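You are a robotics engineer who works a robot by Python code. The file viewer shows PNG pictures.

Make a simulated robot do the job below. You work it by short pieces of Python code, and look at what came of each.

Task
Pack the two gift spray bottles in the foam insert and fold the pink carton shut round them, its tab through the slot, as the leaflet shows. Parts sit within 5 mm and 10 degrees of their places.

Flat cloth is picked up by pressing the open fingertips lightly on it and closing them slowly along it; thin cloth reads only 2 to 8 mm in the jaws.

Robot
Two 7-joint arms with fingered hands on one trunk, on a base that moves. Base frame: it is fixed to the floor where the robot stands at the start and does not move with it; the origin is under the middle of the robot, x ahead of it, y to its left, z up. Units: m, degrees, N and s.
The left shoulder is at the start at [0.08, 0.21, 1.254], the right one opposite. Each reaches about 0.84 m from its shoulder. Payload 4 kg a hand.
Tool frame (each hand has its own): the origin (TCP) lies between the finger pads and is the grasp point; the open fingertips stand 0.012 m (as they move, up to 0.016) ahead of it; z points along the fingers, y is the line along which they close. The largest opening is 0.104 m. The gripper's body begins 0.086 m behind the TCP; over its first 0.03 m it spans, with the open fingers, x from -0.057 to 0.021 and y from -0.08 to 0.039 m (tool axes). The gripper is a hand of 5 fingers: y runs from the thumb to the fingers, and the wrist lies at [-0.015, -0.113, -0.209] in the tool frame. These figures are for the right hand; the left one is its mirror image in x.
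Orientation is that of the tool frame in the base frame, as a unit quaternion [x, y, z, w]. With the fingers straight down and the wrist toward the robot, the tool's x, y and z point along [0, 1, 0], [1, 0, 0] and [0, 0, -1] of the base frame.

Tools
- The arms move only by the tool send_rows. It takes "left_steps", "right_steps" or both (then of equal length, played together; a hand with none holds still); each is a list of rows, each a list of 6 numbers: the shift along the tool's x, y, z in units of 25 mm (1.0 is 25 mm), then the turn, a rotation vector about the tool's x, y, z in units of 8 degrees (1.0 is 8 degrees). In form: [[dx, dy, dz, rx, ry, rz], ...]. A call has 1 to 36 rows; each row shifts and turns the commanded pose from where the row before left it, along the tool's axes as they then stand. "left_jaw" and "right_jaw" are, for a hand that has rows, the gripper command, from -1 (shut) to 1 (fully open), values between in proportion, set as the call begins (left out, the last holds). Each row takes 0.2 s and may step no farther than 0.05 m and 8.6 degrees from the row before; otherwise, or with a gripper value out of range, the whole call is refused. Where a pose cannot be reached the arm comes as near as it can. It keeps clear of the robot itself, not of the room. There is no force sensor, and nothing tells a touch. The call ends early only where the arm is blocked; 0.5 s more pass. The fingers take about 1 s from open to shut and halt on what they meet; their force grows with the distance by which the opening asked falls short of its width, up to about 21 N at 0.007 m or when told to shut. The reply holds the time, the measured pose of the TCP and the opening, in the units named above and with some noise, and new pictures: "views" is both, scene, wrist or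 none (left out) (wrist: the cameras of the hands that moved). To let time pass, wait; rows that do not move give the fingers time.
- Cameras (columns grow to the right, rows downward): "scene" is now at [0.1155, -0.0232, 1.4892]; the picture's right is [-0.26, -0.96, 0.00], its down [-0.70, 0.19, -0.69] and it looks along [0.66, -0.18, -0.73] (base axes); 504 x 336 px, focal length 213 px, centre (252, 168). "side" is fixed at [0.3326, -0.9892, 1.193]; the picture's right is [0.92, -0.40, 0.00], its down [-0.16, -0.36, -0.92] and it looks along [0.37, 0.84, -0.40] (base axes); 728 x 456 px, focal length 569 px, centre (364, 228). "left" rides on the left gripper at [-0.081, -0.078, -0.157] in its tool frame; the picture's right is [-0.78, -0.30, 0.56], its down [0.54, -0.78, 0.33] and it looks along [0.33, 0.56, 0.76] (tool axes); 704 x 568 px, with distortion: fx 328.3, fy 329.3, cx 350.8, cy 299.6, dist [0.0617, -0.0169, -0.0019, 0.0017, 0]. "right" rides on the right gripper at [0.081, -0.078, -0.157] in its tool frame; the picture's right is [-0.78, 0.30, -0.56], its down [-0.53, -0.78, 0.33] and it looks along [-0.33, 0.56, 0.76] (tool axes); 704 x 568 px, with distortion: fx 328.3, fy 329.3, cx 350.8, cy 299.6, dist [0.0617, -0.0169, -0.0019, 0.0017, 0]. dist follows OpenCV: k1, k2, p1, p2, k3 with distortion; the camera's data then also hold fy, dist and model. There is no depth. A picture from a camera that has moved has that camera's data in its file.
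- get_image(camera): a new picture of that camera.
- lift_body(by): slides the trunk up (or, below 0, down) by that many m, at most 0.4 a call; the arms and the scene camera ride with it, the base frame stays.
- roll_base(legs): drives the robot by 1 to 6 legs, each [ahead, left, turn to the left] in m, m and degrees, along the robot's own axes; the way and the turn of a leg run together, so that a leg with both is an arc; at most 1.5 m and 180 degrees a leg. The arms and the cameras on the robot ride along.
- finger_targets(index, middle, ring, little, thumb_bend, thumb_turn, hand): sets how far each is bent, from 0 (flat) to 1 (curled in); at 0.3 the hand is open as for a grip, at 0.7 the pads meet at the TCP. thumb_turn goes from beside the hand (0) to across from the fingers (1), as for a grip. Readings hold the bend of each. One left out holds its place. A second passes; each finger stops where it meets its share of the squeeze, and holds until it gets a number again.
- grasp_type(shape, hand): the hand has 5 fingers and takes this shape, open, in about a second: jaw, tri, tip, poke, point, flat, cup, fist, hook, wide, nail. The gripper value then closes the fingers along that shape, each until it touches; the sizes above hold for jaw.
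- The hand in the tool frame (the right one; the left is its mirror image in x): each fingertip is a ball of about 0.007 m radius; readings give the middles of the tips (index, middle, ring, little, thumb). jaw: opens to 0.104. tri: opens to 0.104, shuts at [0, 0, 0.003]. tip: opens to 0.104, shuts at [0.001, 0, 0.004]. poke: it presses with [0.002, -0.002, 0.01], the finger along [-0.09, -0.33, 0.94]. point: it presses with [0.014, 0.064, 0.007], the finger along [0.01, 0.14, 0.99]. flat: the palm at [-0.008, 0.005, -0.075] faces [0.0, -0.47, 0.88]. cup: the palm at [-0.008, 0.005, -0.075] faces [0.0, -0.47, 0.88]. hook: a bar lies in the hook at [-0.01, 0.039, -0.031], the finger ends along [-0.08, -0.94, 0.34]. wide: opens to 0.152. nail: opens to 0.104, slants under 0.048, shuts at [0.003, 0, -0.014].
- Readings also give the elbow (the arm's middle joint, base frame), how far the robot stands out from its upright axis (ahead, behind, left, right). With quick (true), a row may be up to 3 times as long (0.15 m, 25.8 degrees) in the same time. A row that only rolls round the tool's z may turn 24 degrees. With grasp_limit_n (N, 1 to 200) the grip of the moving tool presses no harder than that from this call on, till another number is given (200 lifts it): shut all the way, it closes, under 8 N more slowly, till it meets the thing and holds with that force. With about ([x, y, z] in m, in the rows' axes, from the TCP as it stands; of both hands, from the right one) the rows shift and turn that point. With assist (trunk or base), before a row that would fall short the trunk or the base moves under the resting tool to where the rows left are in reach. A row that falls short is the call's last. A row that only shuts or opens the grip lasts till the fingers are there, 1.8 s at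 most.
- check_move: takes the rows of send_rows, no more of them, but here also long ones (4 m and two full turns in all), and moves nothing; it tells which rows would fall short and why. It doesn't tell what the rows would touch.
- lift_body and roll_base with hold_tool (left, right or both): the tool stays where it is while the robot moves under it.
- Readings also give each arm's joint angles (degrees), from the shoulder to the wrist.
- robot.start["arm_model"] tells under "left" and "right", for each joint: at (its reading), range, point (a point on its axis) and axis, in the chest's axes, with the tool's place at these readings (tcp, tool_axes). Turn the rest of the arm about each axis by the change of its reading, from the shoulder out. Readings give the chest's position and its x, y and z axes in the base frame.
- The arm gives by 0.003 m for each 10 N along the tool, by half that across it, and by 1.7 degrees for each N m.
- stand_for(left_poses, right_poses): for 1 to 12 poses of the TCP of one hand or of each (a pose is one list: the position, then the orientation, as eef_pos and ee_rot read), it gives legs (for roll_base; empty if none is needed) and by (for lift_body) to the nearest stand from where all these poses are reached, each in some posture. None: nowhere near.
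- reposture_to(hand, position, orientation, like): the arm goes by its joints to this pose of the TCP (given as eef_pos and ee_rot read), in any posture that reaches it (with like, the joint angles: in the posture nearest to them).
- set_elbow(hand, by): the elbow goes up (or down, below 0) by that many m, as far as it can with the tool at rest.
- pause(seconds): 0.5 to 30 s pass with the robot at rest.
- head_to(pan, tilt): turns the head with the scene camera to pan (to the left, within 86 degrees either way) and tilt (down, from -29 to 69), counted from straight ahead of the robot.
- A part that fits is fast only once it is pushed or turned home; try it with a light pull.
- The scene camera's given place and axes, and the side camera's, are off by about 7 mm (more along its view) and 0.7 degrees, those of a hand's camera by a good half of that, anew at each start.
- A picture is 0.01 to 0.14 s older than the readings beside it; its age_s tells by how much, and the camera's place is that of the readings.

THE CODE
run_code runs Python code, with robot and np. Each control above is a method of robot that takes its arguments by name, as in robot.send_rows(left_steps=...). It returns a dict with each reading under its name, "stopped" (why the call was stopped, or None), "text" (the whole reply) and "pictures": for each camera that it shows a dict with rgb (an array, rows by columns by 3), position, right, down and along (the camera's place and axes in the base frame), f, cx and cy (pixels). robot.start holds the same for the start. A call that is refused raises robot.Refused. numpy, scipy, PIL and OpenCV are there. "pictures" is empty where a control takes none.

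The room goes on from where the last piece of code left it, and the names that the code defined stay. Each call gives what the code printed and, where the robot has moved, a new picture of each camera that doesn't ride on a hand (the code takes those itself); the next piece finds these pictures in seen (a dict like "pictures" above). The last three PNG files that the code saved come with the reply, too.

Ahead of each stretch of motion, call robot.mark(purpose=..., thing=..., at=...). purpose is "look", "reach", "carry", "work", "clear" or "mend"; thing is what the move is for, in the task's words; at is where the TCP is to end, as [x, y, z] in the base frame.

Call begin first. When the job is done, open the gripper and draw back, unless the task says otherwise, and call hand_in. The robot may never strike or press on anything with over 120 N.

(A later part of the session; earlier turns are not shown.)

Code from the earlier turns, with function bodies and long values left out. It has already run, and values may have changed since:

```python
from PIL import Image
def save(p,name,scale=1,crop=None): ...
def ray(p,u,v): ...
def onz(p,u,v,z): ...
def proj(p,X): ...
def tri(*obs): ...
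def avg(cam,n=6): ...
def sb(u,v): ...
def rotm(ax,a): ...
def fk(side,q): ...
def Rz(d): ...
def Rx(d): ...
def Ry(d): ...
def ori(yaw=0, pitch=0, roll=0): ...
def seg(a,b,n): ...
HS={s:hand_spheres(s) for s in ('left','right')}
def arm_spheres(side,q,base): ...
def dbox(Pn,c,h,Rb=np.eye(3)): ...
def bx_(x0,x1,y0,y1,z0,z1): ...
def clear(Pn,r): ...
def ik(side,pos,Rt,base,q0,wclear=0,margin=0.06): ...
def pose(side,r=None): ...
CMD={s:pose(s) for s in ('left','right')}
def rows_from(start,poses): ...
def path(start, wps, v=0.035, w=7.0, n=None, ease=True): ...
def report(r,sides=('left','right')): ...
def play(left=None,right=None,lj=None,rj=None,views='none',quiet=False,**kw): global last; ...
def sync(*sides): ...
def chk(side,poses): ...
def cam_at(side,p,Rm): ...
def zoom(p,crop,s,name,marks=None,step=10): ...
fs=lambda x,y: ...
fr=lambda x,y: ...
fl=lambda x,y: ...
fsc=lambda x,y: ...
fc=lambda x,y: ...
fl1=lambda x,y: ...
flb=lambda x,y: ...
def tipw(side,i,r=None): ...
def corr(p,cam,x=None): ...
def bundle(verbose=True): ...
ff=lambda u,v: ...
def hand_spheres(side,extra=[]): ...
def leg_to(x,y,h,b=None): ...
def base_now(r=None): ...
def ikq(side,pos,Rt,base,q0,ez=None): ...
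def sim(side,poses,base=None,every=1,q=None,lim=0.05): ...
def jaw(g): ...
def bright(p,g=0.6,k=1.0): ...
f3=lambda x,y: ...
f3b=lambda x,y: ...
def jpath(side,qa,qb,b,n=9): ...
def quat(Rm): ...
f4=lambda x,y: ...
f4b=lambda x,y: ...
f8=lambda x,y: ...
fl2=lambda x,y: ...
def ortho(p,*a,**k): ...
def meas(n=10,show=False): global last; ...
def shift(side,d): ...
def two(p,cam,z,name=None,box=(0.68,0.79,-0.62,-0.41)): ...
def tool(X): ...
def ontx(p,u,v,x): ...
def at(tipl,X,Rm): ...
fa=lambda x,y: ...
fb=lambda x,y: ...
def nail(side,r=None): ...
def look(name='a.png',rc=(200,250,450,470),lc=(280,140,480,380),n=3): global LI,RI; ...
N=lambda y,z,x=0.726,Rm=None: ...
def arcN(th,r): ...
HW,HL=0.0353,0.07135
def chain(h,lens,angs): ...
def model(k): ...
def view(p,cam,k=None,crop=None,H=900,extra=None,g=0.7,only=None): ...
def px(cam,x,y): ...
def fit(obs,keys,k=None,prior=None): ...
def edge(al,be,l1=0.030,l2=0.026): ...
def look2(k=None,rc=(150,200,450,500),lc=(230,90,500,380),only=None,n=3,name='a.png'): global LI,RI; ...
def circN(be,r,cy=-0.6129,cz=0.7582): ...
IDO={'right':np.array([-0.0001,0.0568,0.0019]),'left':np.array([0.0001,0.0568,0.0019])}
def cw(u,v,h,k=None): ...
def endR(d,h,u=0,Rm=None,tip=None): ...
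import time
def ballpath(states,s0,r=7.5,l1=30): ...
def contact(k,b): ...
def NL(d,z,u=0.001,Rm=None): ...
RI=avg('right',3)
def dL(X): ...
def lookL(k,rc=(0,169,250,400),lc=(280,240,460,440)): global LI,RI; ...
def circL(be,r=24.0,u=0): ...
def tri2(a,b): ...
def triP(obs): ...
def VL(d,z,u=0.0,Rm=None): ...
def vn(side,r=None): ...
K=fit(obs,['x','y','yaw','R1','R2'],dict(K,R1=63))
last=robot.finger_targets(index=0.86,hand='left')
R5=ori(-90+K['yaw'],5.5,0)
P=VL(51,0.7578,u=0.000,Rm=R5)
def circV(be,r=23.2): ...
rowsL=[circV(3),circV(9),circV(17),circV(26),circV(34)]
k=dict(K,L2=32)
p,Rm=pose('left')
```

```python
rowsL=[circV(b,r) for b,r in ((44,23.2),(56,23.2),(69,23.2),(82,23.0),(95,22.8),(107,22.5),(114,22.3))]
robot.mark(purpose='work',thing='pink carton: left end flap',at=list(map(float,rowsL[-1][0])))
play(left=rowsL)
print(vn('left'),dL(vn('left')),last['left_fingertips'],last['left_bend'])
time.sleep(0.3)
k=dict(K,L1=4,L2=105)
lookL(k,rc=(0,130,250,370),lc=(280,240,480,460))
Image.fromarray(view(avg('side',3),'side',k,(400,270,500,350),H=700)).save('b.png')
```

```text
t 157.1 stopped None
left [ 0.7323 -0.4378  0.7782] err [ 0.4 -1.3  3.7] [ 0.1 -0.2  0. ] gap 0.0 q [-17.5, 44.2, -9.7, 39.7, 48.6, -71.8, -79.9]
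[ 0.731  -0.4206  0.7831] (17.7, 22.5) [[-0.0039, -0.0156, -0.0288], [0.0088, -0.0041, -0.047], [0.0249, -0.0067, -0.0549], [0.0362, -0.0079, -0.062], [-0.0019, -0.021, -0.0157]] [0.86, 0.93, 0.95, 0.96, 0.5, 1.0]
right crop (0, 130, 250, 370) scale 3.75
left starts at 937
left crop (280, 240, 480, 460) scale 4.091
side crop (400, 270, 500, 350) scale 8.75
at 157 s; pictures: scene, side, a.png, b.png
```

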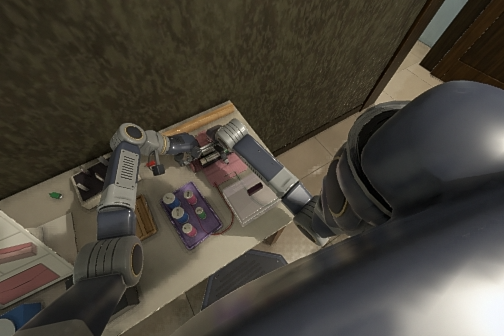

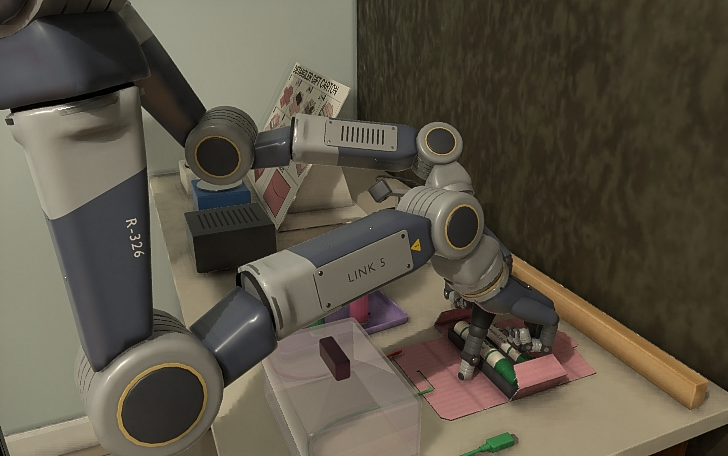

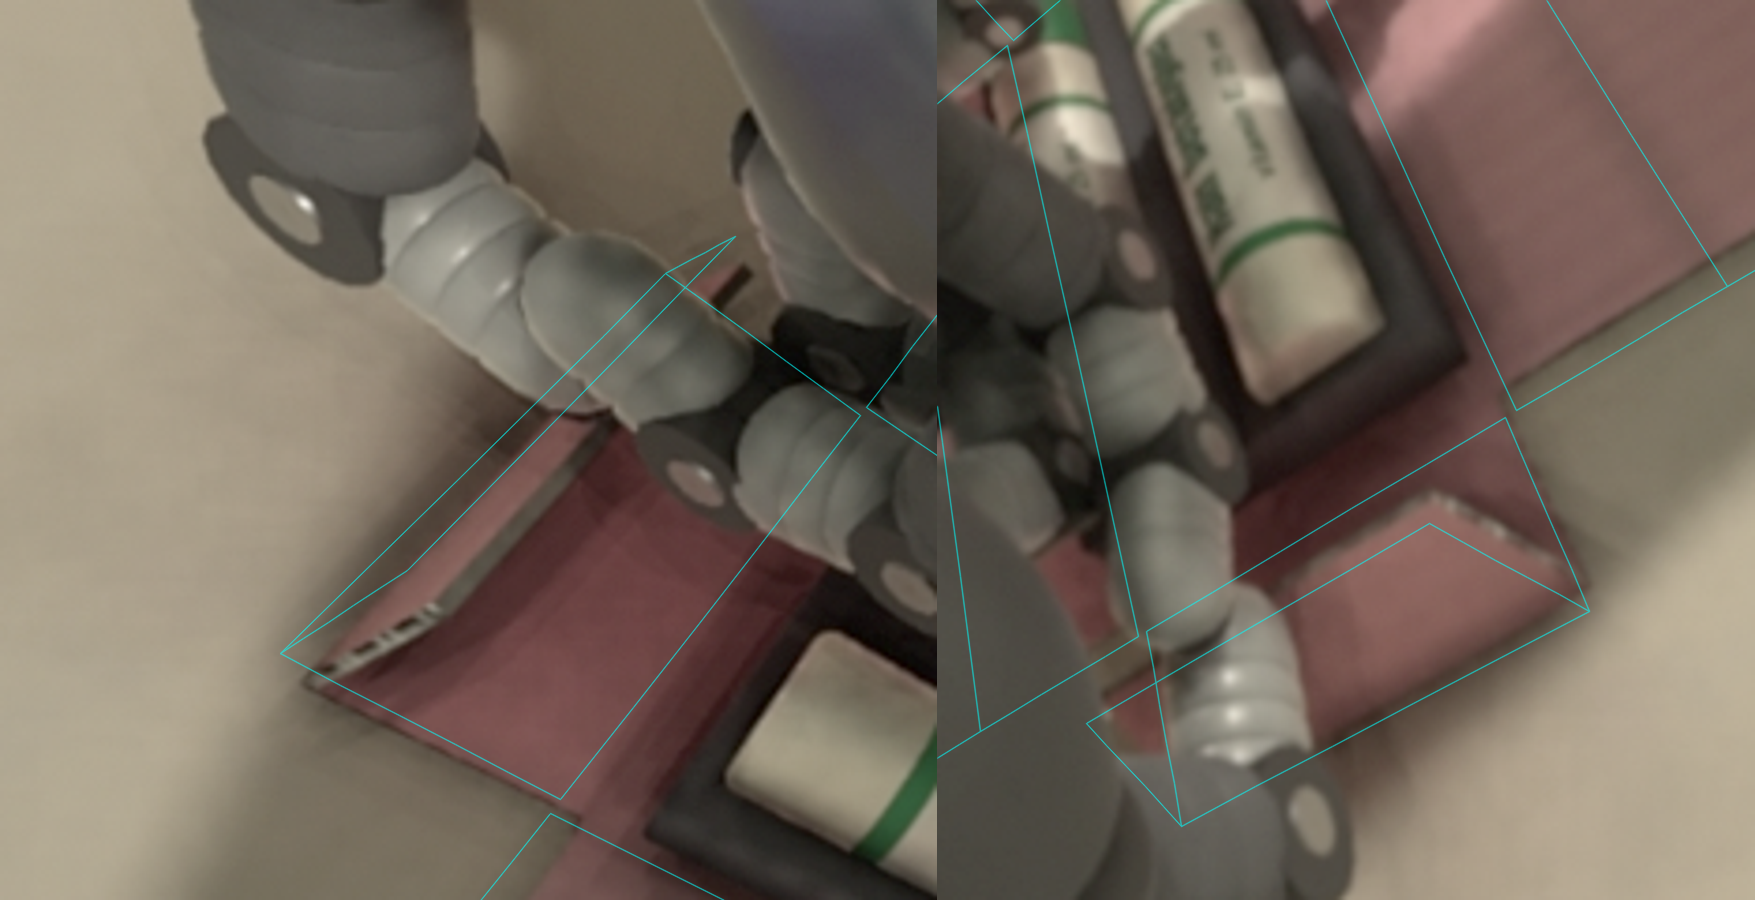

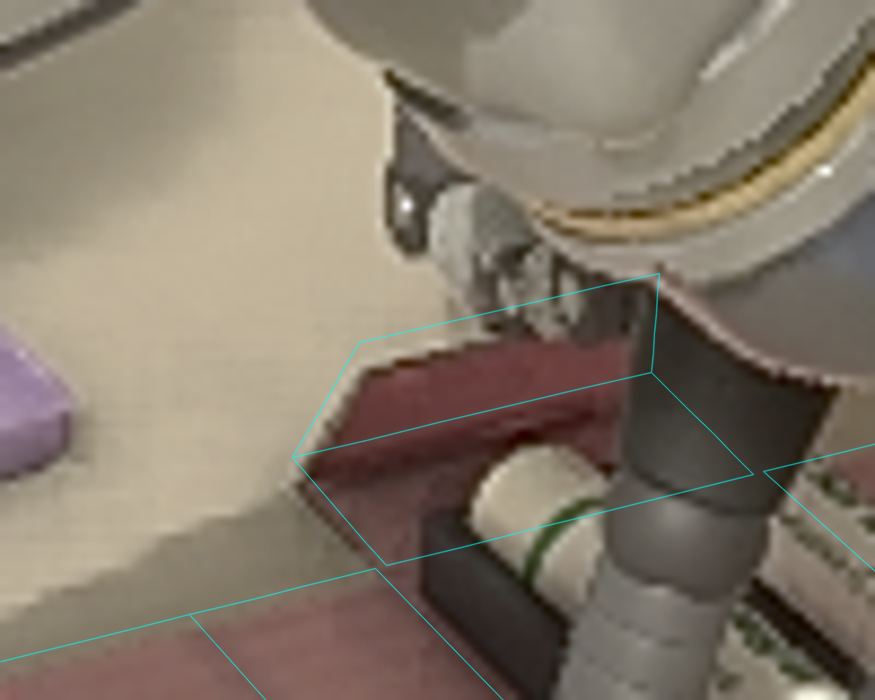

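```python
obs=[('L2n',px('right',438,612)),('L1n',px('right',310,682)),('L0n',px('right',578,815)),('L2f',px('right',748,270)),('L2n',px('left',497,492)),('L1n',px('left',645,586)),('L2n',px('side',366,370)),('L1n',px('side',298,482))]
k=fit(obs,['x','y','L1','L2'],dict(K,L2=115));K=k
wp=[circV(100,24.5),circV(80,26.5),VL(40,0.7825,Rm=R5),VL(42,0.7735,Rm=R5)]
rowsL=path(CMD['left'],wp,v=0.007)
robot.mark(purpose='work',thing='pink carton: left end wall',at=list(map(float,rowsL[-1][0])))
play(left=rowsL)
print(vn('left'),dL(vn('left')),dL(tipw('left',4)),last['left_fingertips'],last['left_bend'])
time.sleep(0.3)
k=dict(K,L1=0,L2=75)
lookL(k,rc=(0,130,250,370),lc=(280,240,480,460))
Image.fromarray(view(avg('side',3),'side',k,(400,270,500,350),H=700)).save('b.png')
```

```text
{'x': 0.7267, 'y': -0.5129, 'L1': 0.3017, 'L2': 109.9183} res px [ 0.3 -1.4 -1.   0.1  1.3  1.5  2.   0.2 -0.1  1.2  2.3  0.3 -0.2 -0.4 -0.2 -0.3]
t 158.7 stopped None
left [ 0.7342 -0.4148  0.7744] err [2.6 2.  5.8] [-0.  -0.4  0.1] gap 0.0 q [-15.0, 42.5, -9.3, 41.7, 48.4, -73.5, -81.5]
[ 0.7329 -0.3976  0.7793] (44.1, 18.7) (51.7, 27.4) [[-0.0039, -0.0156, -0.0288], [0.0088, -0.0041, -0.047], [0.0249, -0.0067, -0.0549], [0.0362, -0.0079, -0.062], [-0.0026, -0.0234, -0.0159]] [0.86, 0.93, 0.95, 0.96, 0.5, 1.0]
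right crop (0, 130, 250, 370) scale 3.75
left starts at 937
left crop (280, 240, 480, 460) scale 4.091
side crop (400, 270, 500, 350) scale 8.75
at 159 s; pictures: scene, side, a.png, b.png
```

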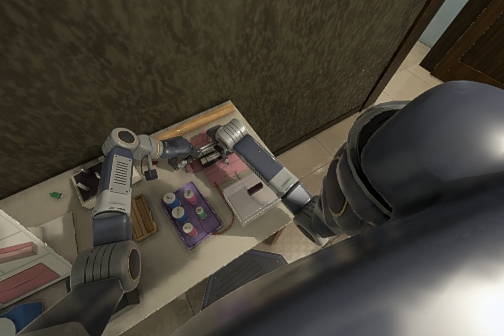

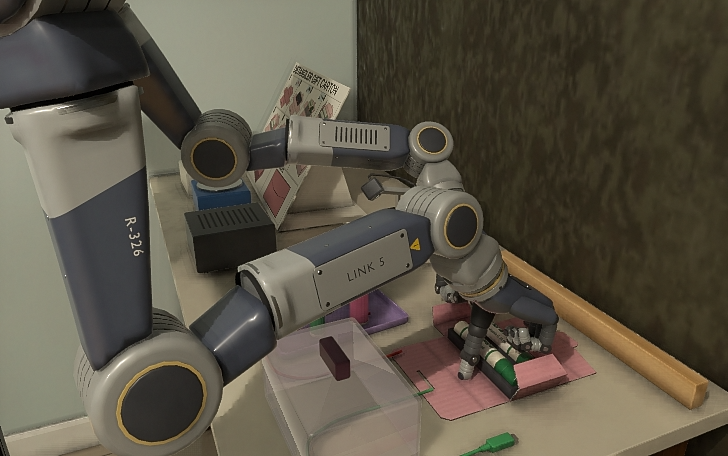

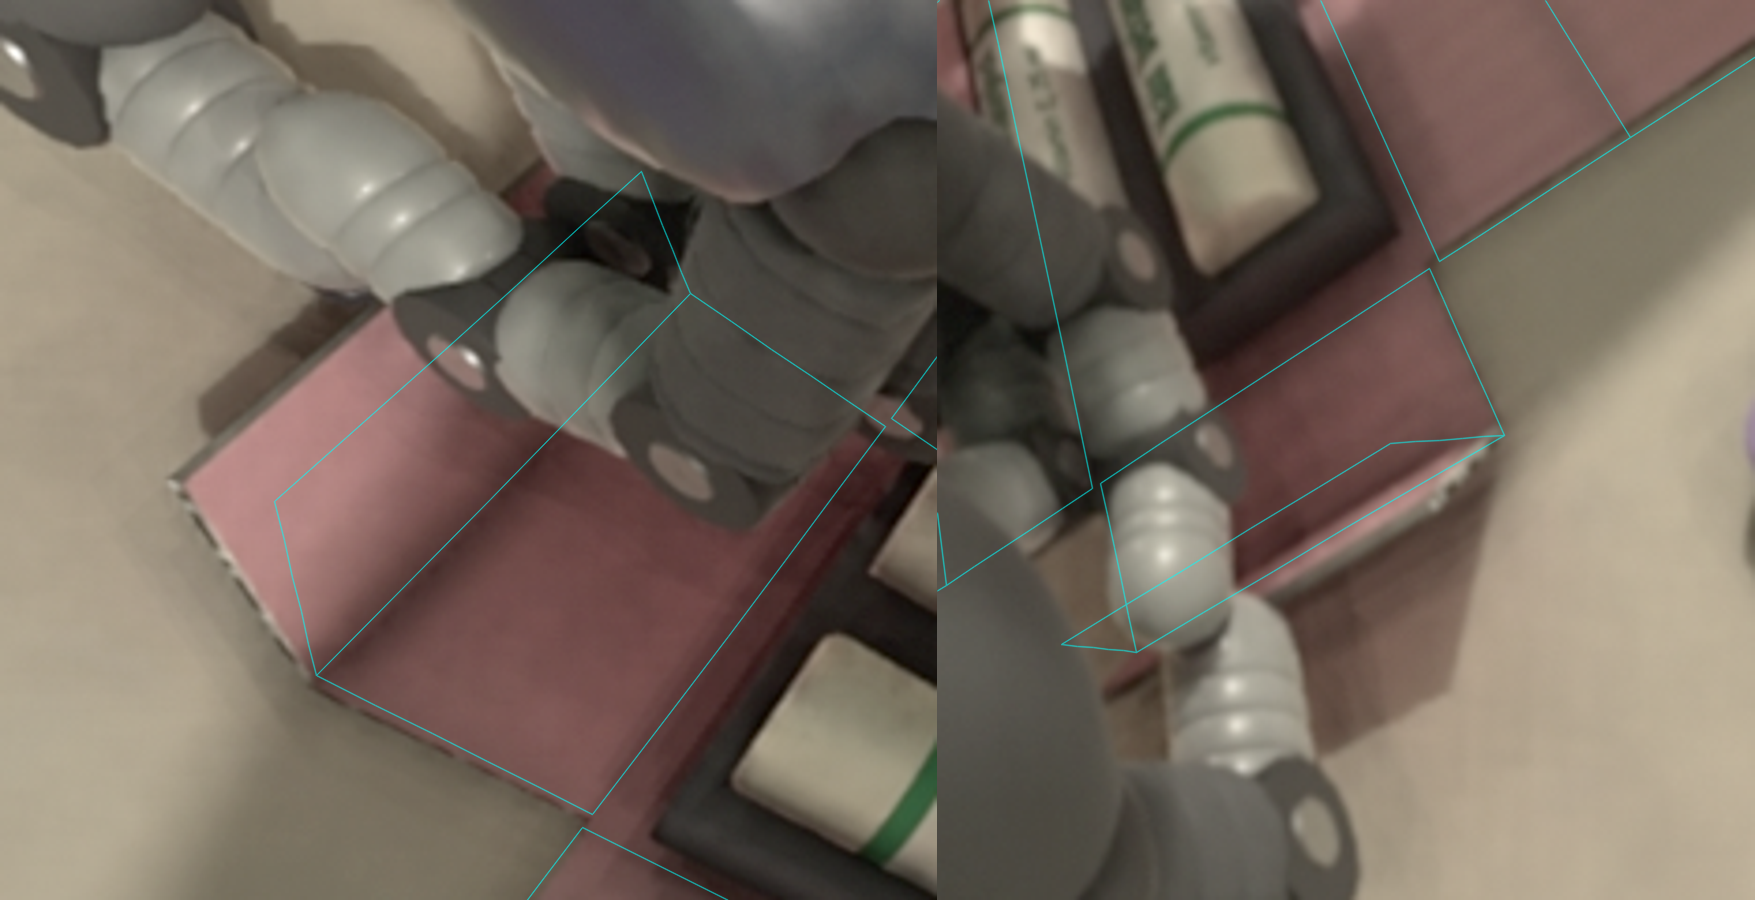

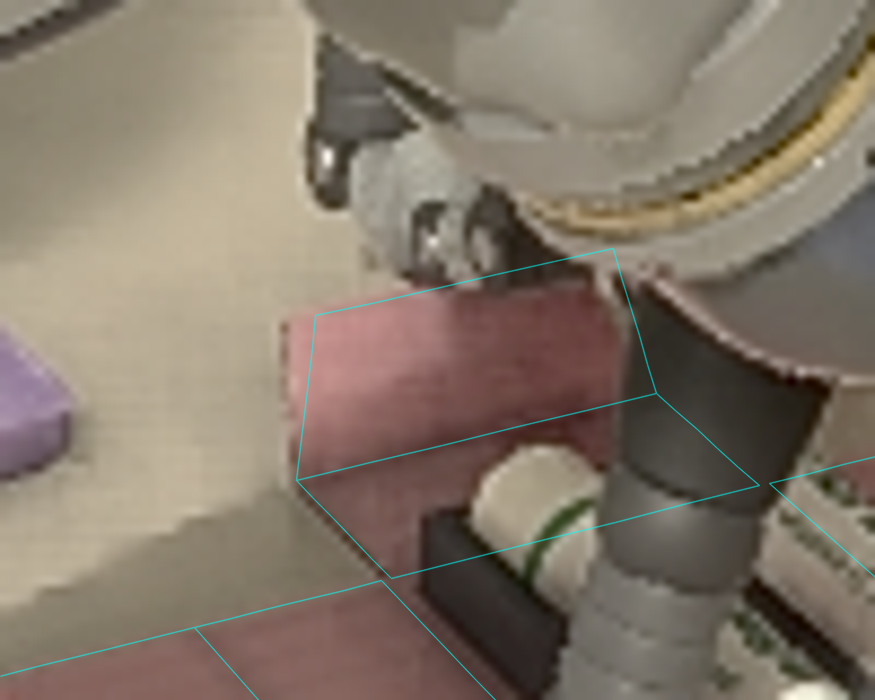

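```python
def CL(d,h,u=-0.002): return VL(d,K['z']+h*1e-3,u=u,Rm=R5)
wp=[CL(43.5,18),CL(48,19.5),CL(49,15),CL(48,13)]
rowsL=path(CMD['left'],wp,v=0.006)
robot.mark(purpose='mend',thing='pink carton: left end wall',at=list(map(float,rowsL[-1][0])))
play(left=rowsL)
print(vn('left'),dL(vn('left')),dL(tipw('left',4)),last['left_fingertips'],last['left_bend'])
time.sleep(0.3)
k=dict(K,L1=0,L2=58)
lookL(k,rc=(0,130,250,370),lc=(280,240,480,460))
Image.fromarray(view(avg('side',3),'side',k,(400,270,500,350),H=700)).save('b.png')
```

```text
t 160.2 stopped None
left [ 0.7287 -0.4102  0.7688] err [-1.1  0.5  0.1] [-0.  -0.2  0. ] gap 0.0003 q [-14.5, 41.5, -9.3, 42.5, 48.5, -73.8, -82.0]
[ 0.7274 -0.393   0.7737] (48.5, 13.1) (55.4, 21.0) [[-0.0039, -0.0156, -0.0288], [0.0088, -0.0041, -0.047], [0.0249, -0.0067, -0.0549], [0.0362, -0.0079, -0.062], [-0.0015, -0.0227, -0.015]] [0.86, 0.93, 0.95, 0.96, 0.5, 1.0]
right crop (0, 130, 250, 370) scale 3.75
left starts at 937
left crop (280, 240, 480, 460) scale 4.091
side crop (400, 270, 500, 350) scale 8.75
at 160 s; pictures: scene, side, a.png, b.png
```

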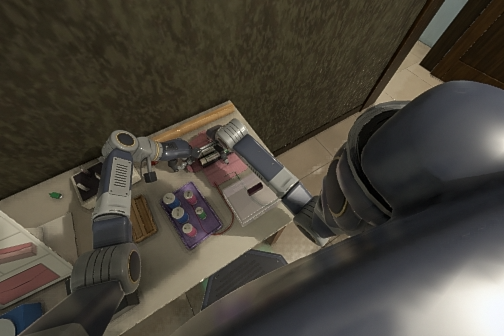

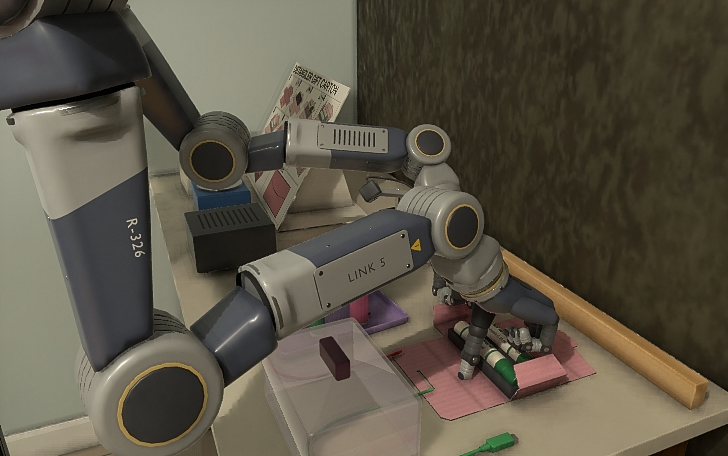

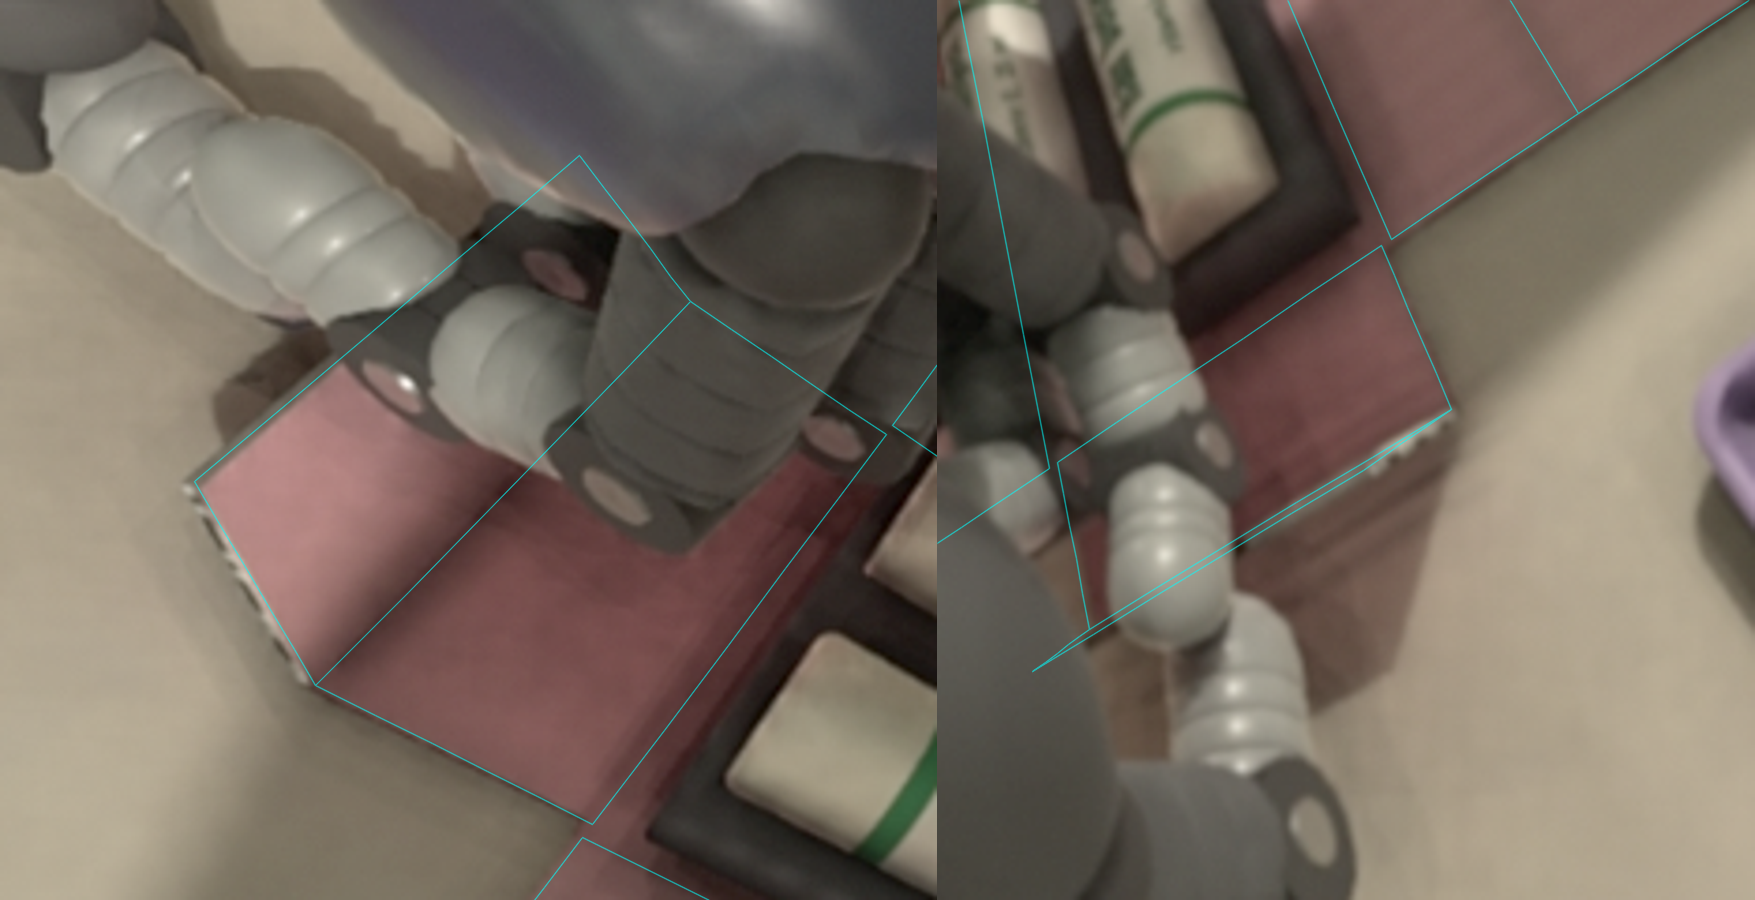

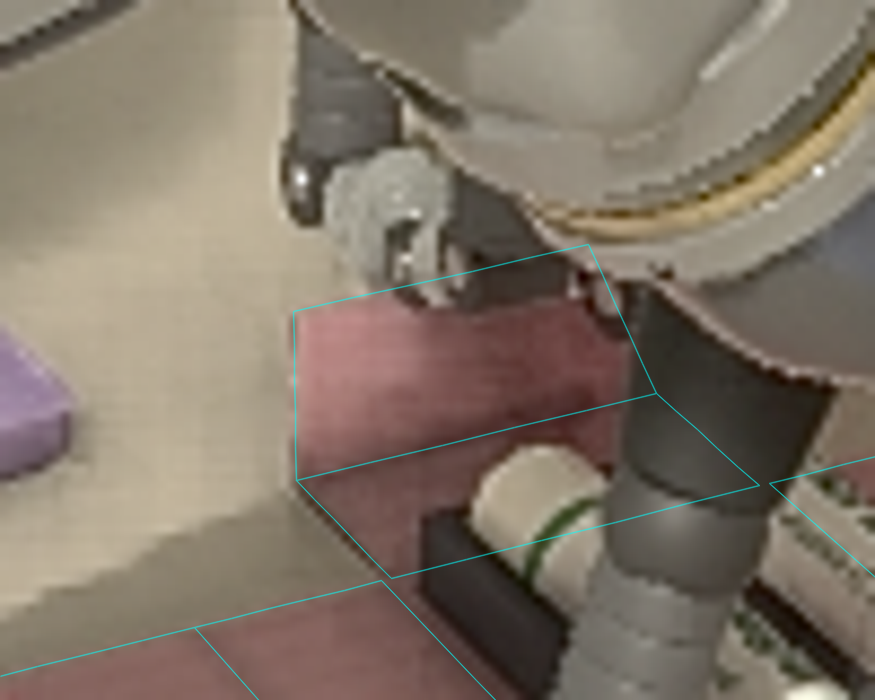

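```python
def hh(PL,PR):
    a=PL[0]+HS['left'][0]@PL[1].T;b=PR[0]+HS['right'][0]@PR[1].T
    D=np.linalg.norm(a[:,None]-b[None],axis=2)-HS['left'][1][:,None]-HS['right'][1][None]
    i,j=np.unravel_index(D.argmin(),D.shape);return round(D.min(),4),HS['left'][0][i],HS['left'][1][i],HS['right'][0][j],HS['right'][1][j]
print(np.c_[HS['right'][0],HS['right'][1]].round(3))
def BL(d,h): return CL(d-7.9,h-8.6)
for dy in (0,-0.02,-0.03):
    print(dy,hh(BL(-23.4,35),(CMD['right'][0]+[0,dy,0],CMD['right'][1])))
Image.fromarray(view(avg('side',3),'side',K,(400,240,620,440),H=800)).save('b.png')
```

```text
[[-0.015 -0.071 -0.153  0.043]
 [-0.015 -0.045 -0.125  0.036]
 [ 0.    -0.01  -0.095  0.02 ]
 [-0.035 -0.01  -0.095  0.02 ]
 [ 0.01   0.024 -0.072  0.012]
 [-0.012  0.026 -0.072  0.012]
 [-0.044  0.018 -0.082  0.012]
 [ 0.    -0.048 -0.08   0.018]
 [ 0.    -0.052 -0.045  0.012]
 [ 0.081 -0.078 -0.157  0.025]
 [ 0.05  -0.08  -0.16   0.012]
 [-0.04   0.021 -0.044  0.008]
 [-0.027  0.025 -0.035  0.008]
 [-0.01   0.028 -0.029  0.008]
 [ 0.005  0.042 -0.03   0.009]]
0 (np.float64(-0.013), array([-0.01 ,  0.024, -0.072]), np.float64(0.012), array([ 0.   , -0.01 , -0.095]), np.float64(0.02))
-0.02 (np.float64(0.0065), array([-0.01 ,  0.024, -0.072]), np.float64(0.012), array([ 0.   , -0.01 , -0.095]), np.float64(0.02))
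-0.03 (np.float64(0.0165), array([-0.01 ,  0.024, -0.072]), np.float64(0.012), array([ 0.   , -0.01 , -0.095]), np.float64(0.02))
side crop (400, 240, 620, 440) scale 4.0
at 160 s; pictures: b.png
```

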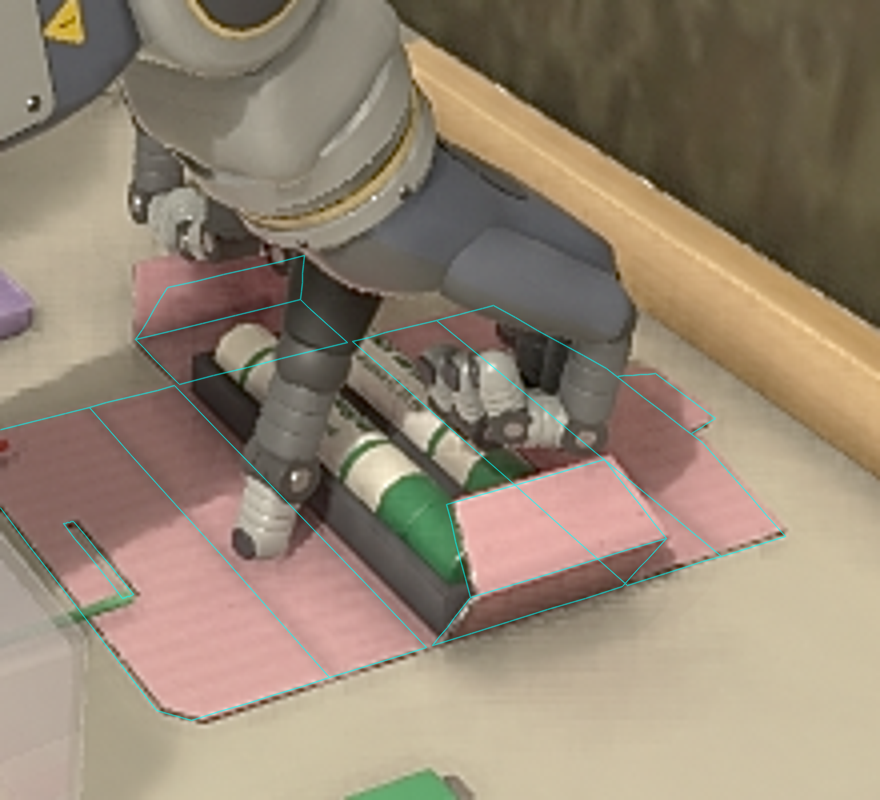

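```python
p0=CMD['right'][0];RH=CMD['right'][1]
hold=np.array([0.7275,-0.553,0.7668])
wpR=[(p0+[0,-0.002,0.012],RH),(hold+[0,0.003,0.014],RH),(hold,RH)]
robot.mark(purpose='reach',thing='pink carton (hold it down)',at=list(map(float,hold)))
play(right=path(CMD['right'],wpR,v=0.012))
wp=[BL(53,21),BL(40.7,32.3),BL(27.8,38.8),BL(17.2,42)]
rowsL=path(CMD['left'],wp,v=0.007)
robot.mark(purpose='work',thing='pink carton: left end wall',at=list(map(float,rowsL[-1][0])))
play(left=rowsL)
print(vn('left'),dL(vn('left')),dL(tipw('left',4)),last['left_fingertips'][4])
time.sleep(0.3)
k=dict(K,L1=45,L2=85)
lookL(k,rc=(0,100,280,360),lc=(280,260,500,500))
Image.fromarray(view(avg('side',3),'side',k,(400,270,620,440),H=800)).save('b.png')
```

```text
t 161.8 stopped None
right [ 0.7286 -0.5539  0.7703] err [ 1.1 -0.9  3.5] [-0.  -0.5  0. ] gap 0.1 q [41.6, 9.8, -44.6, 90.4, 2.2, -60.2, 7.9]
t 163.9 stopped None
left [ 0.7285 -0.4477  0.7903] err [-0.1  1.7  1.2] [-0.  -0.2  0. ] gap 0.0005 q [-18.6, 44.2, -9.8, 42.0, 48.1, -72.5, -77.1]
[ 0.7272 -0.4305  0.7952] (11.0, 34.6) (18.3, 42.4) [-0.0022, -0.0231, -0.015]
right crop (0, 100, 280, 360) scale 3.462
left starts at 969
left crop (280, 260, 500, 500) scale 3.75
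side crop (400, 270, 620, 440) scale 4.706
at 164 s; pictures: scene, side, a.png, b.png
```

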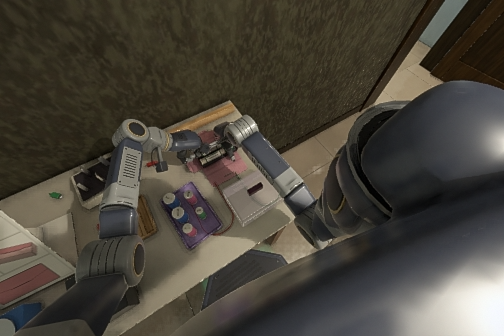

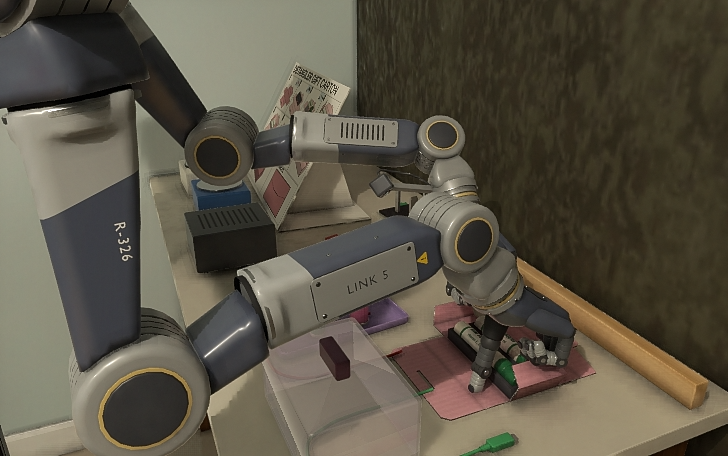

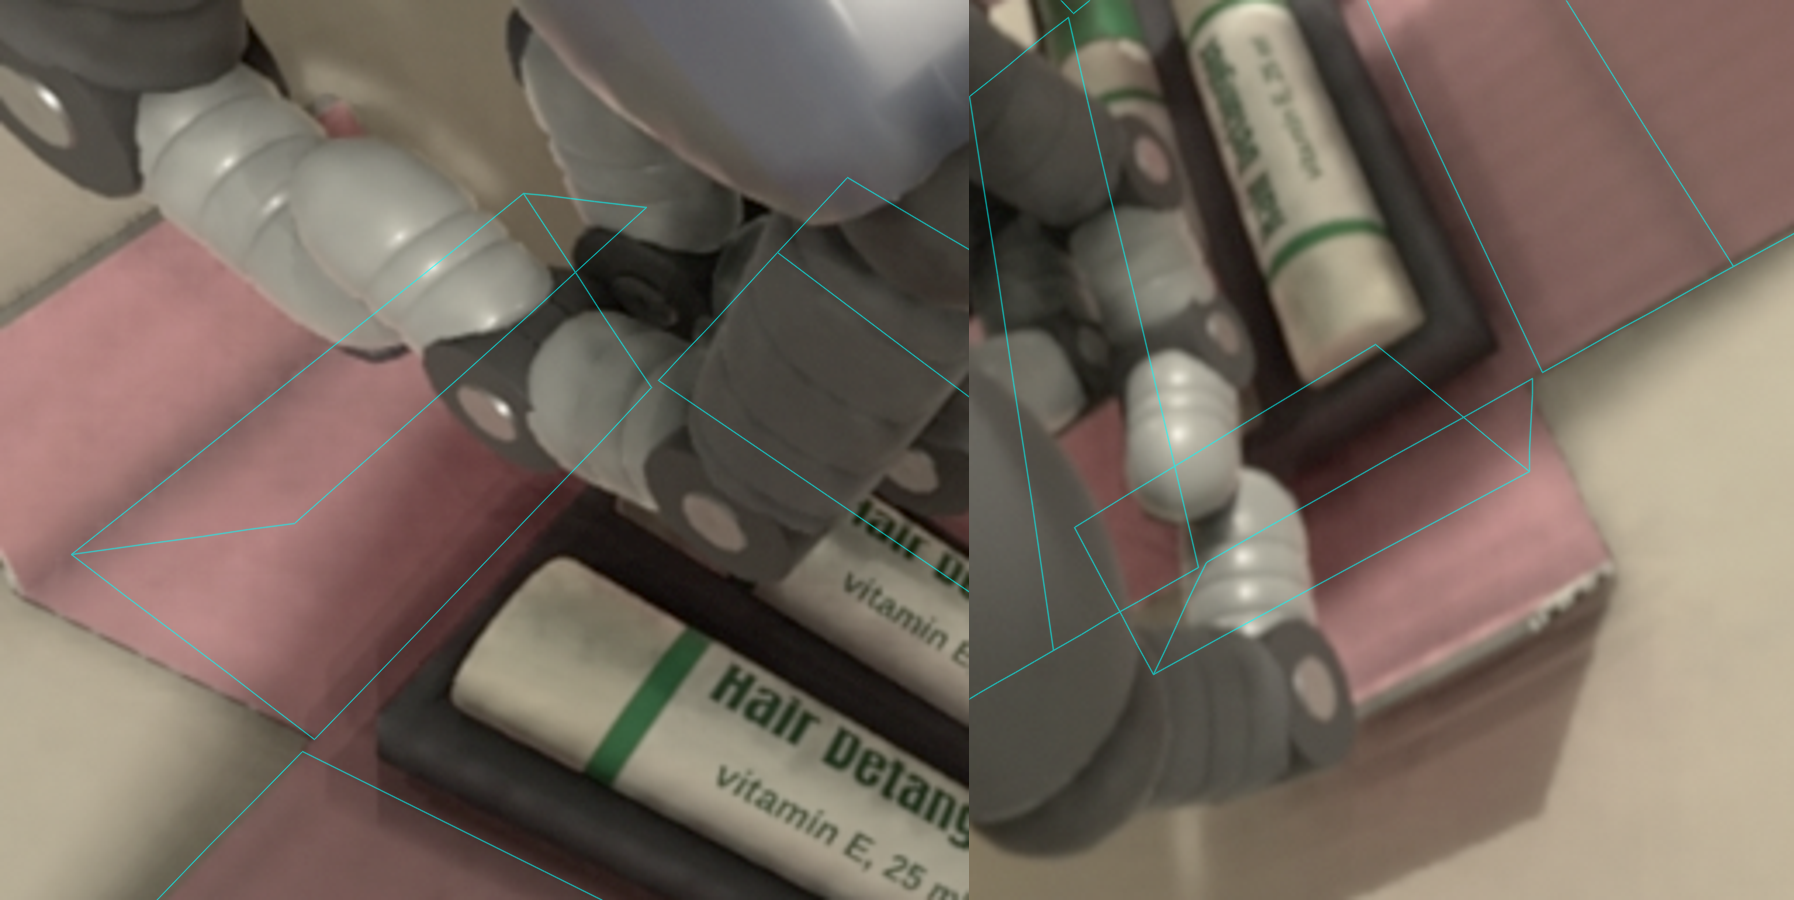

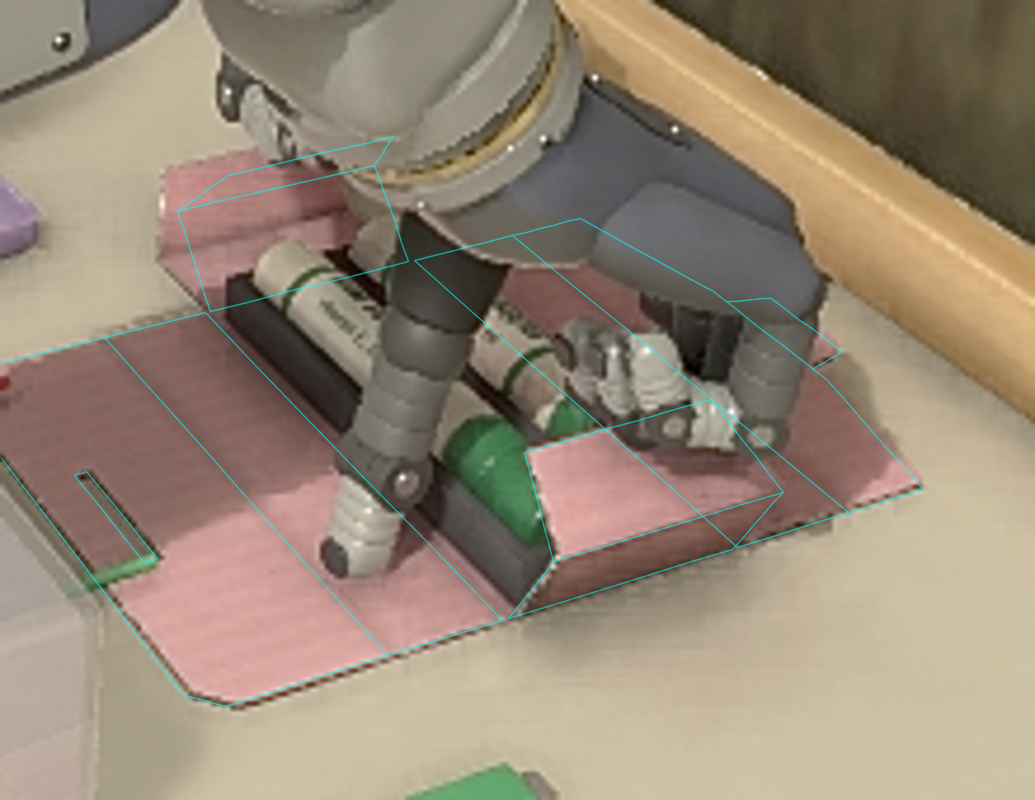

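```python
def sim2(pathxy,L=(30,26),th0=(0,57),kk=(1.5,1.25),Yf=(40,48),Yr=(11,11),mu=0.7,r=7.5,tilt=8,shaft=25,kn=1.6,floor=None,step=0.05,pr=True,extra=None):
    n=len(L);th=np.radians(np.array(th0,float));p=th.copy();kk=np.array(kk)*180/np.pi;Yf=np.radians(Yf);Yr=np.radians(Yr)
    P=np.array(pathxy,float);seg_=np.linalg.norm(np.diff(P,axis=0),axis=1);S=np.r_[0,np.cumsum(seg_)]
    ax=np.array([np.sin(np.radians(tilt)),np.cos(np.radians(tilt))]);ts=np.linspace(0,shaft,11) if shaft else np.array([0.])
    ft=np.zeros(n);out=[];Fmax=0;Cp=P[0].copy();nxt=1;Lc=np.array(L,float)
    c=kn*np.array([Lc[i:].sum()**2 for i in range(n)])*1.5
    for s in np.arange(0,S[-1]+step,step):
        C=np.array([np.interp(s,S,P[:,0]),np.interp(s,S,P[:,1])]);dC=C-Cp;Cp=C;dth=np.zeros(n)
        for it in range(12):
            a=np.cumsum(th);E=np.c_[np.cos(a),np.sin(a)];J=np.vstack([[0,0],np.cumsum(E*Lc[:,None],0)])
            tau=-kk*(th-p);F=np.zeros(2);info=[]
            best=None
            for i in range(n):
                Q=C+ts[:,None]*ax;u=np.clip((Q-J[i])@E[i],0,L[i]);X=J[i]+u[:,None]*E[i];d=np.linalg.norm(Q-X,axis=1);j=d.argmin()
                if best is None or d[j]<best[0]-1e-9: best=(d[j],i,u[j],X[j],Q[j])
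            d,i,u,X,Q=best
            if d<r:
                nn=(X-Q)/d;tt=np.array([-nn[1],nn[0]]);N_=kn*(r-d)
                v=sum(dth[m]*np.array([-(X-J[m])[1],(X-J[m])[0]]) for m in range(i+1))-(dC if it==0 else 0)
                ft[0]=np.clip(ft[0]-kn*(v@tt),-mu*N_,mu*N_);F=N_*nn+ft[0]*tt
                for m in range(i+1): tau[m]+=(X-J[m])[0]*F[1]-(X-J[m])[1]*F[0]
            else: ft[0]=0
            for m2 in range(1,n+1):
                fl=0 if floor is None else floor(J[m2])
                if J[m2][1]<fl:
                    f=2*(fl-J[m2][1])
                    for m in range(m2): tau[m]+=(J[m2]-J[m])[0]*f
            dth=tau/c;th=th+dth;p=np.clip(p,th-Yf,th+Yr)
        Fmax=max(Fmax,np.linalg.norm(F))
        if s>=S[nxt]-1e-6 or s+step>S[-1]+step-1e-9:
            out.append((P[nxt].tolist(),np.degrees(th).round().astype(int).tolist(),(i,round(float(u))),F.round(1).tolist()));nxt=min(nxt+1,len(S)-1)
    if pr:
        for o in out: print('  ',*o)
    return np.degrees(th).round(),np.degrees(p).round(),round(Fmax,1)
t0=time.time()
print('thumb',sim2([(55,21),(53,21),(40.7,32.3),(27.8,38.8),(17.2,42)],r=8.9,shaft=0,step=0.1))
print('old',sim2([(52,9),(46,9),(39,11),(32,14),(26,17.5),(19,21),(12,23),(5,23.5)],th0=(0,50),step=0.1),time.time()-t0)
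```

```text
[53.0, 21.0] [0, 57] (1, 26) [-0.0, -0.0]
   [40.7, 32.3] [15, 69] (1, 26) [-0.5, 0.1]
   [27.8, 38.8] [29, 77] (1, 23) [-1.2, 0.1]
   [17.2, 42.0] [43, 80] (1, 20) [-1.6, -0.1]
thumb (array([43., 80.]), array([ 3., 57.]), np.float64(1.6))
   [46.0, 9.0] [1, 64] (1, 26) [-1.0, -0.6]
   [39.0, 11.0] [5, 74] (1, 26) [-1.3, -0.8]
   [32.0, 14.0] [13, 84] (1, 7) [-6.0, -2.2]
   [26.0, 17.5] [20, 104] (1, 7) [-7.6, -3.9]
   [19.0, 21.0] [29, 130] (1, 9) [-6.8, -4.6]
   [12.0, 23.0] [23, 138] (1, 19) [-3.2, -2.3]
   [5.0, 23.5] [22, 143] (1, 25) [-2.2, -1.9]
old (array([ 22., 143.]), array([ 0., 95.]), np.float64(8.9)) 3.271144390106201
at 164 s; pictures: none, as the robot has not moved
```

```python
paths={
'low_arc':[(54,8),(45,8),(41,13),(37.5,19),(33,25),(27,30.5),(20,34.5),(12,37)],
'mid':[(54,8),(44,8),(40,12),(36,17),(31.5,22),(26,26),(19,29),(12,30)],
'flatter':[(54,8),(44,8),(40,11),(36,14.5),(31,18),(25,21),(18,23),(11,24)],
}
for nm,pth in paths.items():
    print(nm)
    for kw_,mu in ((1.0,0.4),(1.0,0.7),(1.5,0.4),(1.5,0.7),(2.5,0.5),(2.5,0.8)):
        print('  ',kw_,mu,[sim2(np.array(pth)+[dx,0],kk=(kw_,1.25),mu=mu,step=0.15,pr=False) for dx in (-2,2)])
```

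```text
low_arc
   1.0 0.4 [(array([72., 63.]), array([32., 57.]), np.float64(1.7)), (array([60., 70.]), array([20., 57.]), np.float64(1.8))]
   1.0 0.7 [(array([73., 62.]), array([33., 57.]), np.float64(1.4)), (array([62., 68.]), array([22., 57.]), np.float64(1.6))]
   1.5 0.4 [(array([68., 70.]), array([28., 57.]), np.float64(2.6)), (array([52., 81.]), array([12., 57.]), np.float64(2.5))]
   1.5 0.7 [(array([71., 65.]), array([31., 57.]), np.float64(2.1)), (array([58., 73.]), array([18., 57.]), np.float64(2.2))]
   2.5 0.5 [(array([15., 87.]), array([ 0., 62.]), np.float64(3.0)), (array([ 31., 102.]), array([ 0., 57.]), np.float64(2.6))]
   2.5 0.8 [(array([63., 78.]), array([23., 57.]), np.float64(3.5)), (array([41., 93.]), array([ 1., 57.]), np.float64(3.2))]
mid
   1.0 0.4 [(array([83., 57.]), array([43., 57.]), np.float64(8.2)), (array([59., 82.]), array([19., 57.]), np.float64(8.2))]
   1.0 0.7 [(array([65., 87.]), array([25., 57.]), np.float64(10.1)), (array([58., 85.]), array([18., 57.]), np.float64(8.0))]
   1.5 0.4 [(array([71., 66.]), array([31., 57.]), np.float64(10.3)), (array([56., 90.]), array([16., 57.]), np.float64(7.8))]
   1.5 0.7 [(array([63., 92.]), array([23., 57.]), np.float64(9.7)), (array([55., 92.]), array([15., 57.]), np.float64(7.6))]
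   2.5 0.5 [(array([65., 87.]), array([25., 57.]), np.float64(10.2)), (array([52., 97.]), array([12., 57.]), np.float64(7.4))]
   2.5 0.8 [(array([61., 98.]), array([21., 57.]), np.float64(9.5)), (array([52., 96.]), array([12., 57.]), np.float64(7.5))]
flatter
   1.0 0.4 [(array([ 2., 57.]), array([ 2., 57.]), np.float64(12.3)), (array([ 22., 134.]), array([ 0., 86.]), np.float64(10.1))]
   1.0 0.7 [(array([ 31., 139.]), array([ 0., 91.]), np.float64(9.7)), (array([ 35., 134.]), array([ 1., 86.]), np.float64(9.2))]
   1.5 0.4 [(array([ 16., 139.]), array([ 0., 91.]), np.float64(11.2)), (array([ 17., 134.]), array([ 0., 86.]), np.float64(9.0))]
   1.5 0.7 [(array([ 24., 139.]), array([ 0., 91.]), np.float64(9.3)), (array([ 28., 134.]), array([ 0., 86.]), np.float64(9.0))]
   2.5 0.5 [(array([ 11., 140.]), array([ 0., 92.]), np.float64(9.8)), (array([ 13., 135.]), array([ 0., 87.]), np.float64(8.3))]
   2.5 0.8 [(array([ 17., 139.]), array([ 0., 91.]), np.float64(8.8)), (array([ 20., 134.]), array([ 0., 86.]), np.float64(8.4))]
at 164 s; pictures: none, as the robot has not moved
```

```python
fl=lambda X: 25.9 if X[0]<-14 else (14 if X[0]<-8.5 else 0)
pth=[(54,8),(44.5,8),(40.5,12.5),(37,18),(32,24),(26,29),(19,33),(11,35.8),(2,37.2),(-7,37),(-15,35.3),(-22,33.3)]
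back=[(-15,34.8),(-8,35.2),(-1,34),(4,31.5)]
for kw_,mu in ((1.0,0.4),(1.0,0.7),(1.5,0.5),(1.5,0.7),(2.5,0.5),(2.5,0.8)):
    print('  ',kw_,mu,[(sim2(np.array(pth)+[dx,dz],kk=(kw_,1.25),mu=mu,step=0.15,pr=False,floor=fl)) for dx,dz in ((-2,0),(2,0),(0,1),(0,-1))])
print(sim2(pth+back,kk=(1.5,1.25),mu=0.6,step=0.1,floor=fl))
```

```text
1.0 0.4 [(array([115.,  67.]), array([75., 57.]), np.float64(1.7)), (array([117.,  64.]), array([77., 57.]), np.float64(2.5)), (array([113.,  67.]), array([73., 57.]), np.float64(1.7)), (array([120.,  60.]), array([80., 57.]), np.float64(2.8))]
   1.0 0.7 [(array([117.,  65.]), array([77., 57.]), np.float64(3.0)), (array([118.,  62.]), array([78., 57.]), np.float64(2.4)), (array([115.,  65.]), array([75., 57.]), np.float64(1.9)), (array([121.,  59.]), array([81., 57.]), np.float64(3.2))]
   1.5 0.5 [(array([111.,  74.]), array([71., 57.]), np.float64(2.4)), (array([115.,  68.]), array([75., 57.]), np.float64(3.0)), (array([109.,  74.]), array([69., 57.]), np.float64(2.4)), (array([118.,  63.]), array([78., 57.]), np.float64(3.3))]
   1.5 0.7 [(array([114.,  70.]), array([74., 57.]), np.float64(3.1)), (array([116.,  65.]), array([76., 57.]), np.float64(2.9)), (array([111.,  70.]), array([71., 57.]), np.float64(2.2)), (array([120.,  61.]), array([80., 57.]), np.float64(3.4))]
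   2.5 0.5 [(array([ 0., 66.]), array([ 0., 66.]), np.float64(4.0)), (array([ 0., 64.]), array([ 0., 64.]), np.float64(3.0)), (array([ 0., 62.]), array([ 0., 62.]), np.float64(3.0)), (array([ 0., 67.]), array([ 0., 67.]), np.float64(3.9))]
   2.5 0.8 [(array([100.,  88.]), array([62., 57.]), np.float64(4.0)), (array([110.,  75.]), array([70., 57.]), np.float64(4.1)), (array([96., 89.]), array([58., 57.]), np.float64(3.5)), (array([115.,  68.]), array([75., 57.]), np.float64(4.4))]
   [44.5, 8.0] [2, 66] (1, 26) [-0.6, -0.3]
   [40.5, 12.5] [8, 68] (1, 25) [-0.6, -0.1]
   [37.0, 18.0] [17, 65] (1, 10) [-0.9, 0.3]
   [32.0, 24.0] [29, 67] (1, 9) [-1.4, 0.4]
   [26.0, 29.0] [41, 68] (1, 7) [-2.0, 0.3]
   [19.0, 33.0] [56, 67] (1, 6) [-2.3, -0.5]
   [11.0, 35.8] [71, 65] (1, 4) [-2.1, -1.0]
   [2.0, 37.2] [87, 62] (1, 4) [-1.9, -1.1]
   [-7.0, 37.0] [99, 63] (1, 4) [-1.5, -1.4]
   [-15.0, 35.3] [109, 65] (1, 6) [-1.2, -1.6]
   [-22.0, 33.3] [114, 69] (1, 9) [-0.9, -1.7]
   [-15.0, 34.8] [101, 80] (1, 9) [0.2, -3.2]
   [-8.0, 35.2] [88, 89] (1, 9) [0.5, -4.4]
   [-1.0, 34.0] [75, 99] (1, 9) [0.3, -5.6]
   [4.0, 31.5] [63, 111] (1, 10) [-0.2, -6.1]
(array([ 63., 111.]), array([74., 63.]), np.float64(6.3))
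at 164 s; pictures: none, as the robot has not moved
```

```python
IDO['left']=np.array([-0.006,0.0577,0.0027])
def endL(d,h,u=0,Rm=None): return at(IDO['left'],cw(u,HL+d*1e-3,h*1e-3),R5 if Rm is None else Rm)
wp=[(CMD['left'][0]+[0,0.04,0.004],R5),endL(60,22)]
rowsL=path(CMD['left'],wp,v=0.025)
sim('left',[wp[-1],endL(54,8)],None,1,lim=0.06)
robot.mark(purpose='mend',thing='pink carton: left end wall',at=list(map(float,rowsL[-1][0])))
play(left=rowsL)
last=robot.finger_targets(index=0.3,hand='left')
print(last['left_fingertips'],last['left_bend'],dL(tipw('left',0)))
time.sleep(0.5)
k=dict(K,L1=0,L2=57)
RI=avg('right',3);LI=avg('left',3)
Image.fromarray(np.hstack([view(RI,'right',k,(0,80,280,360)),view(LI,'left',k)])).save('a.png')
Image.fromarray(view(avg('side',3),'side',k,(400,270,620,440),H=800)).save('b.png')
```

```text
0 [ 0.7388 -0.3241  0.7798] [ -6.  40.  -5.  46.  46. -84. -89.] elb [ 0.46 -0.15  0.98] 0.0 0.0 {'table': 0.043, 'pinbase': 0.02, 'pins': 0.036}
1 [ 0.7386 -0.3301  0.7658] [ -7.  40.  -5.  43.  46. -81. -90.] elb [ 0.46 -0.16  0.98] 0.0 0.0 {'table': 0.029, 'pinbase': 0.023, 'pins': 0.026}
t 166.1 stopped None
left [ 0.7384 -0.3238  0.7806] err [-0.4  0.3  0.8] [-0.  -0.2  0. ] gap 0.0005 q [-4.4, 39.8, -8.1, 47.3, 47.8, -83.2, -87.7]
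[[-0.0043, -0.0068, -0.0187], [0.0088, -0.0041, -0.047], [0.0249, -0.0067, -0.0549], [0.0362, -0.0079, -0.062], [-0.0022, -0.0231, -0.015]] [0.81, 0.93, 0.95, 0.96, 0.5, 1.0] (126.4, 37.8)
right crop (0, 80, 280, 360) scale 3.214
left crop (225, 63, 477, 323) scale 3.462
side crop (400, 270, 620, 440) scale 4.706
at 167 s; pictures: scene, side, a.png, b.png
```

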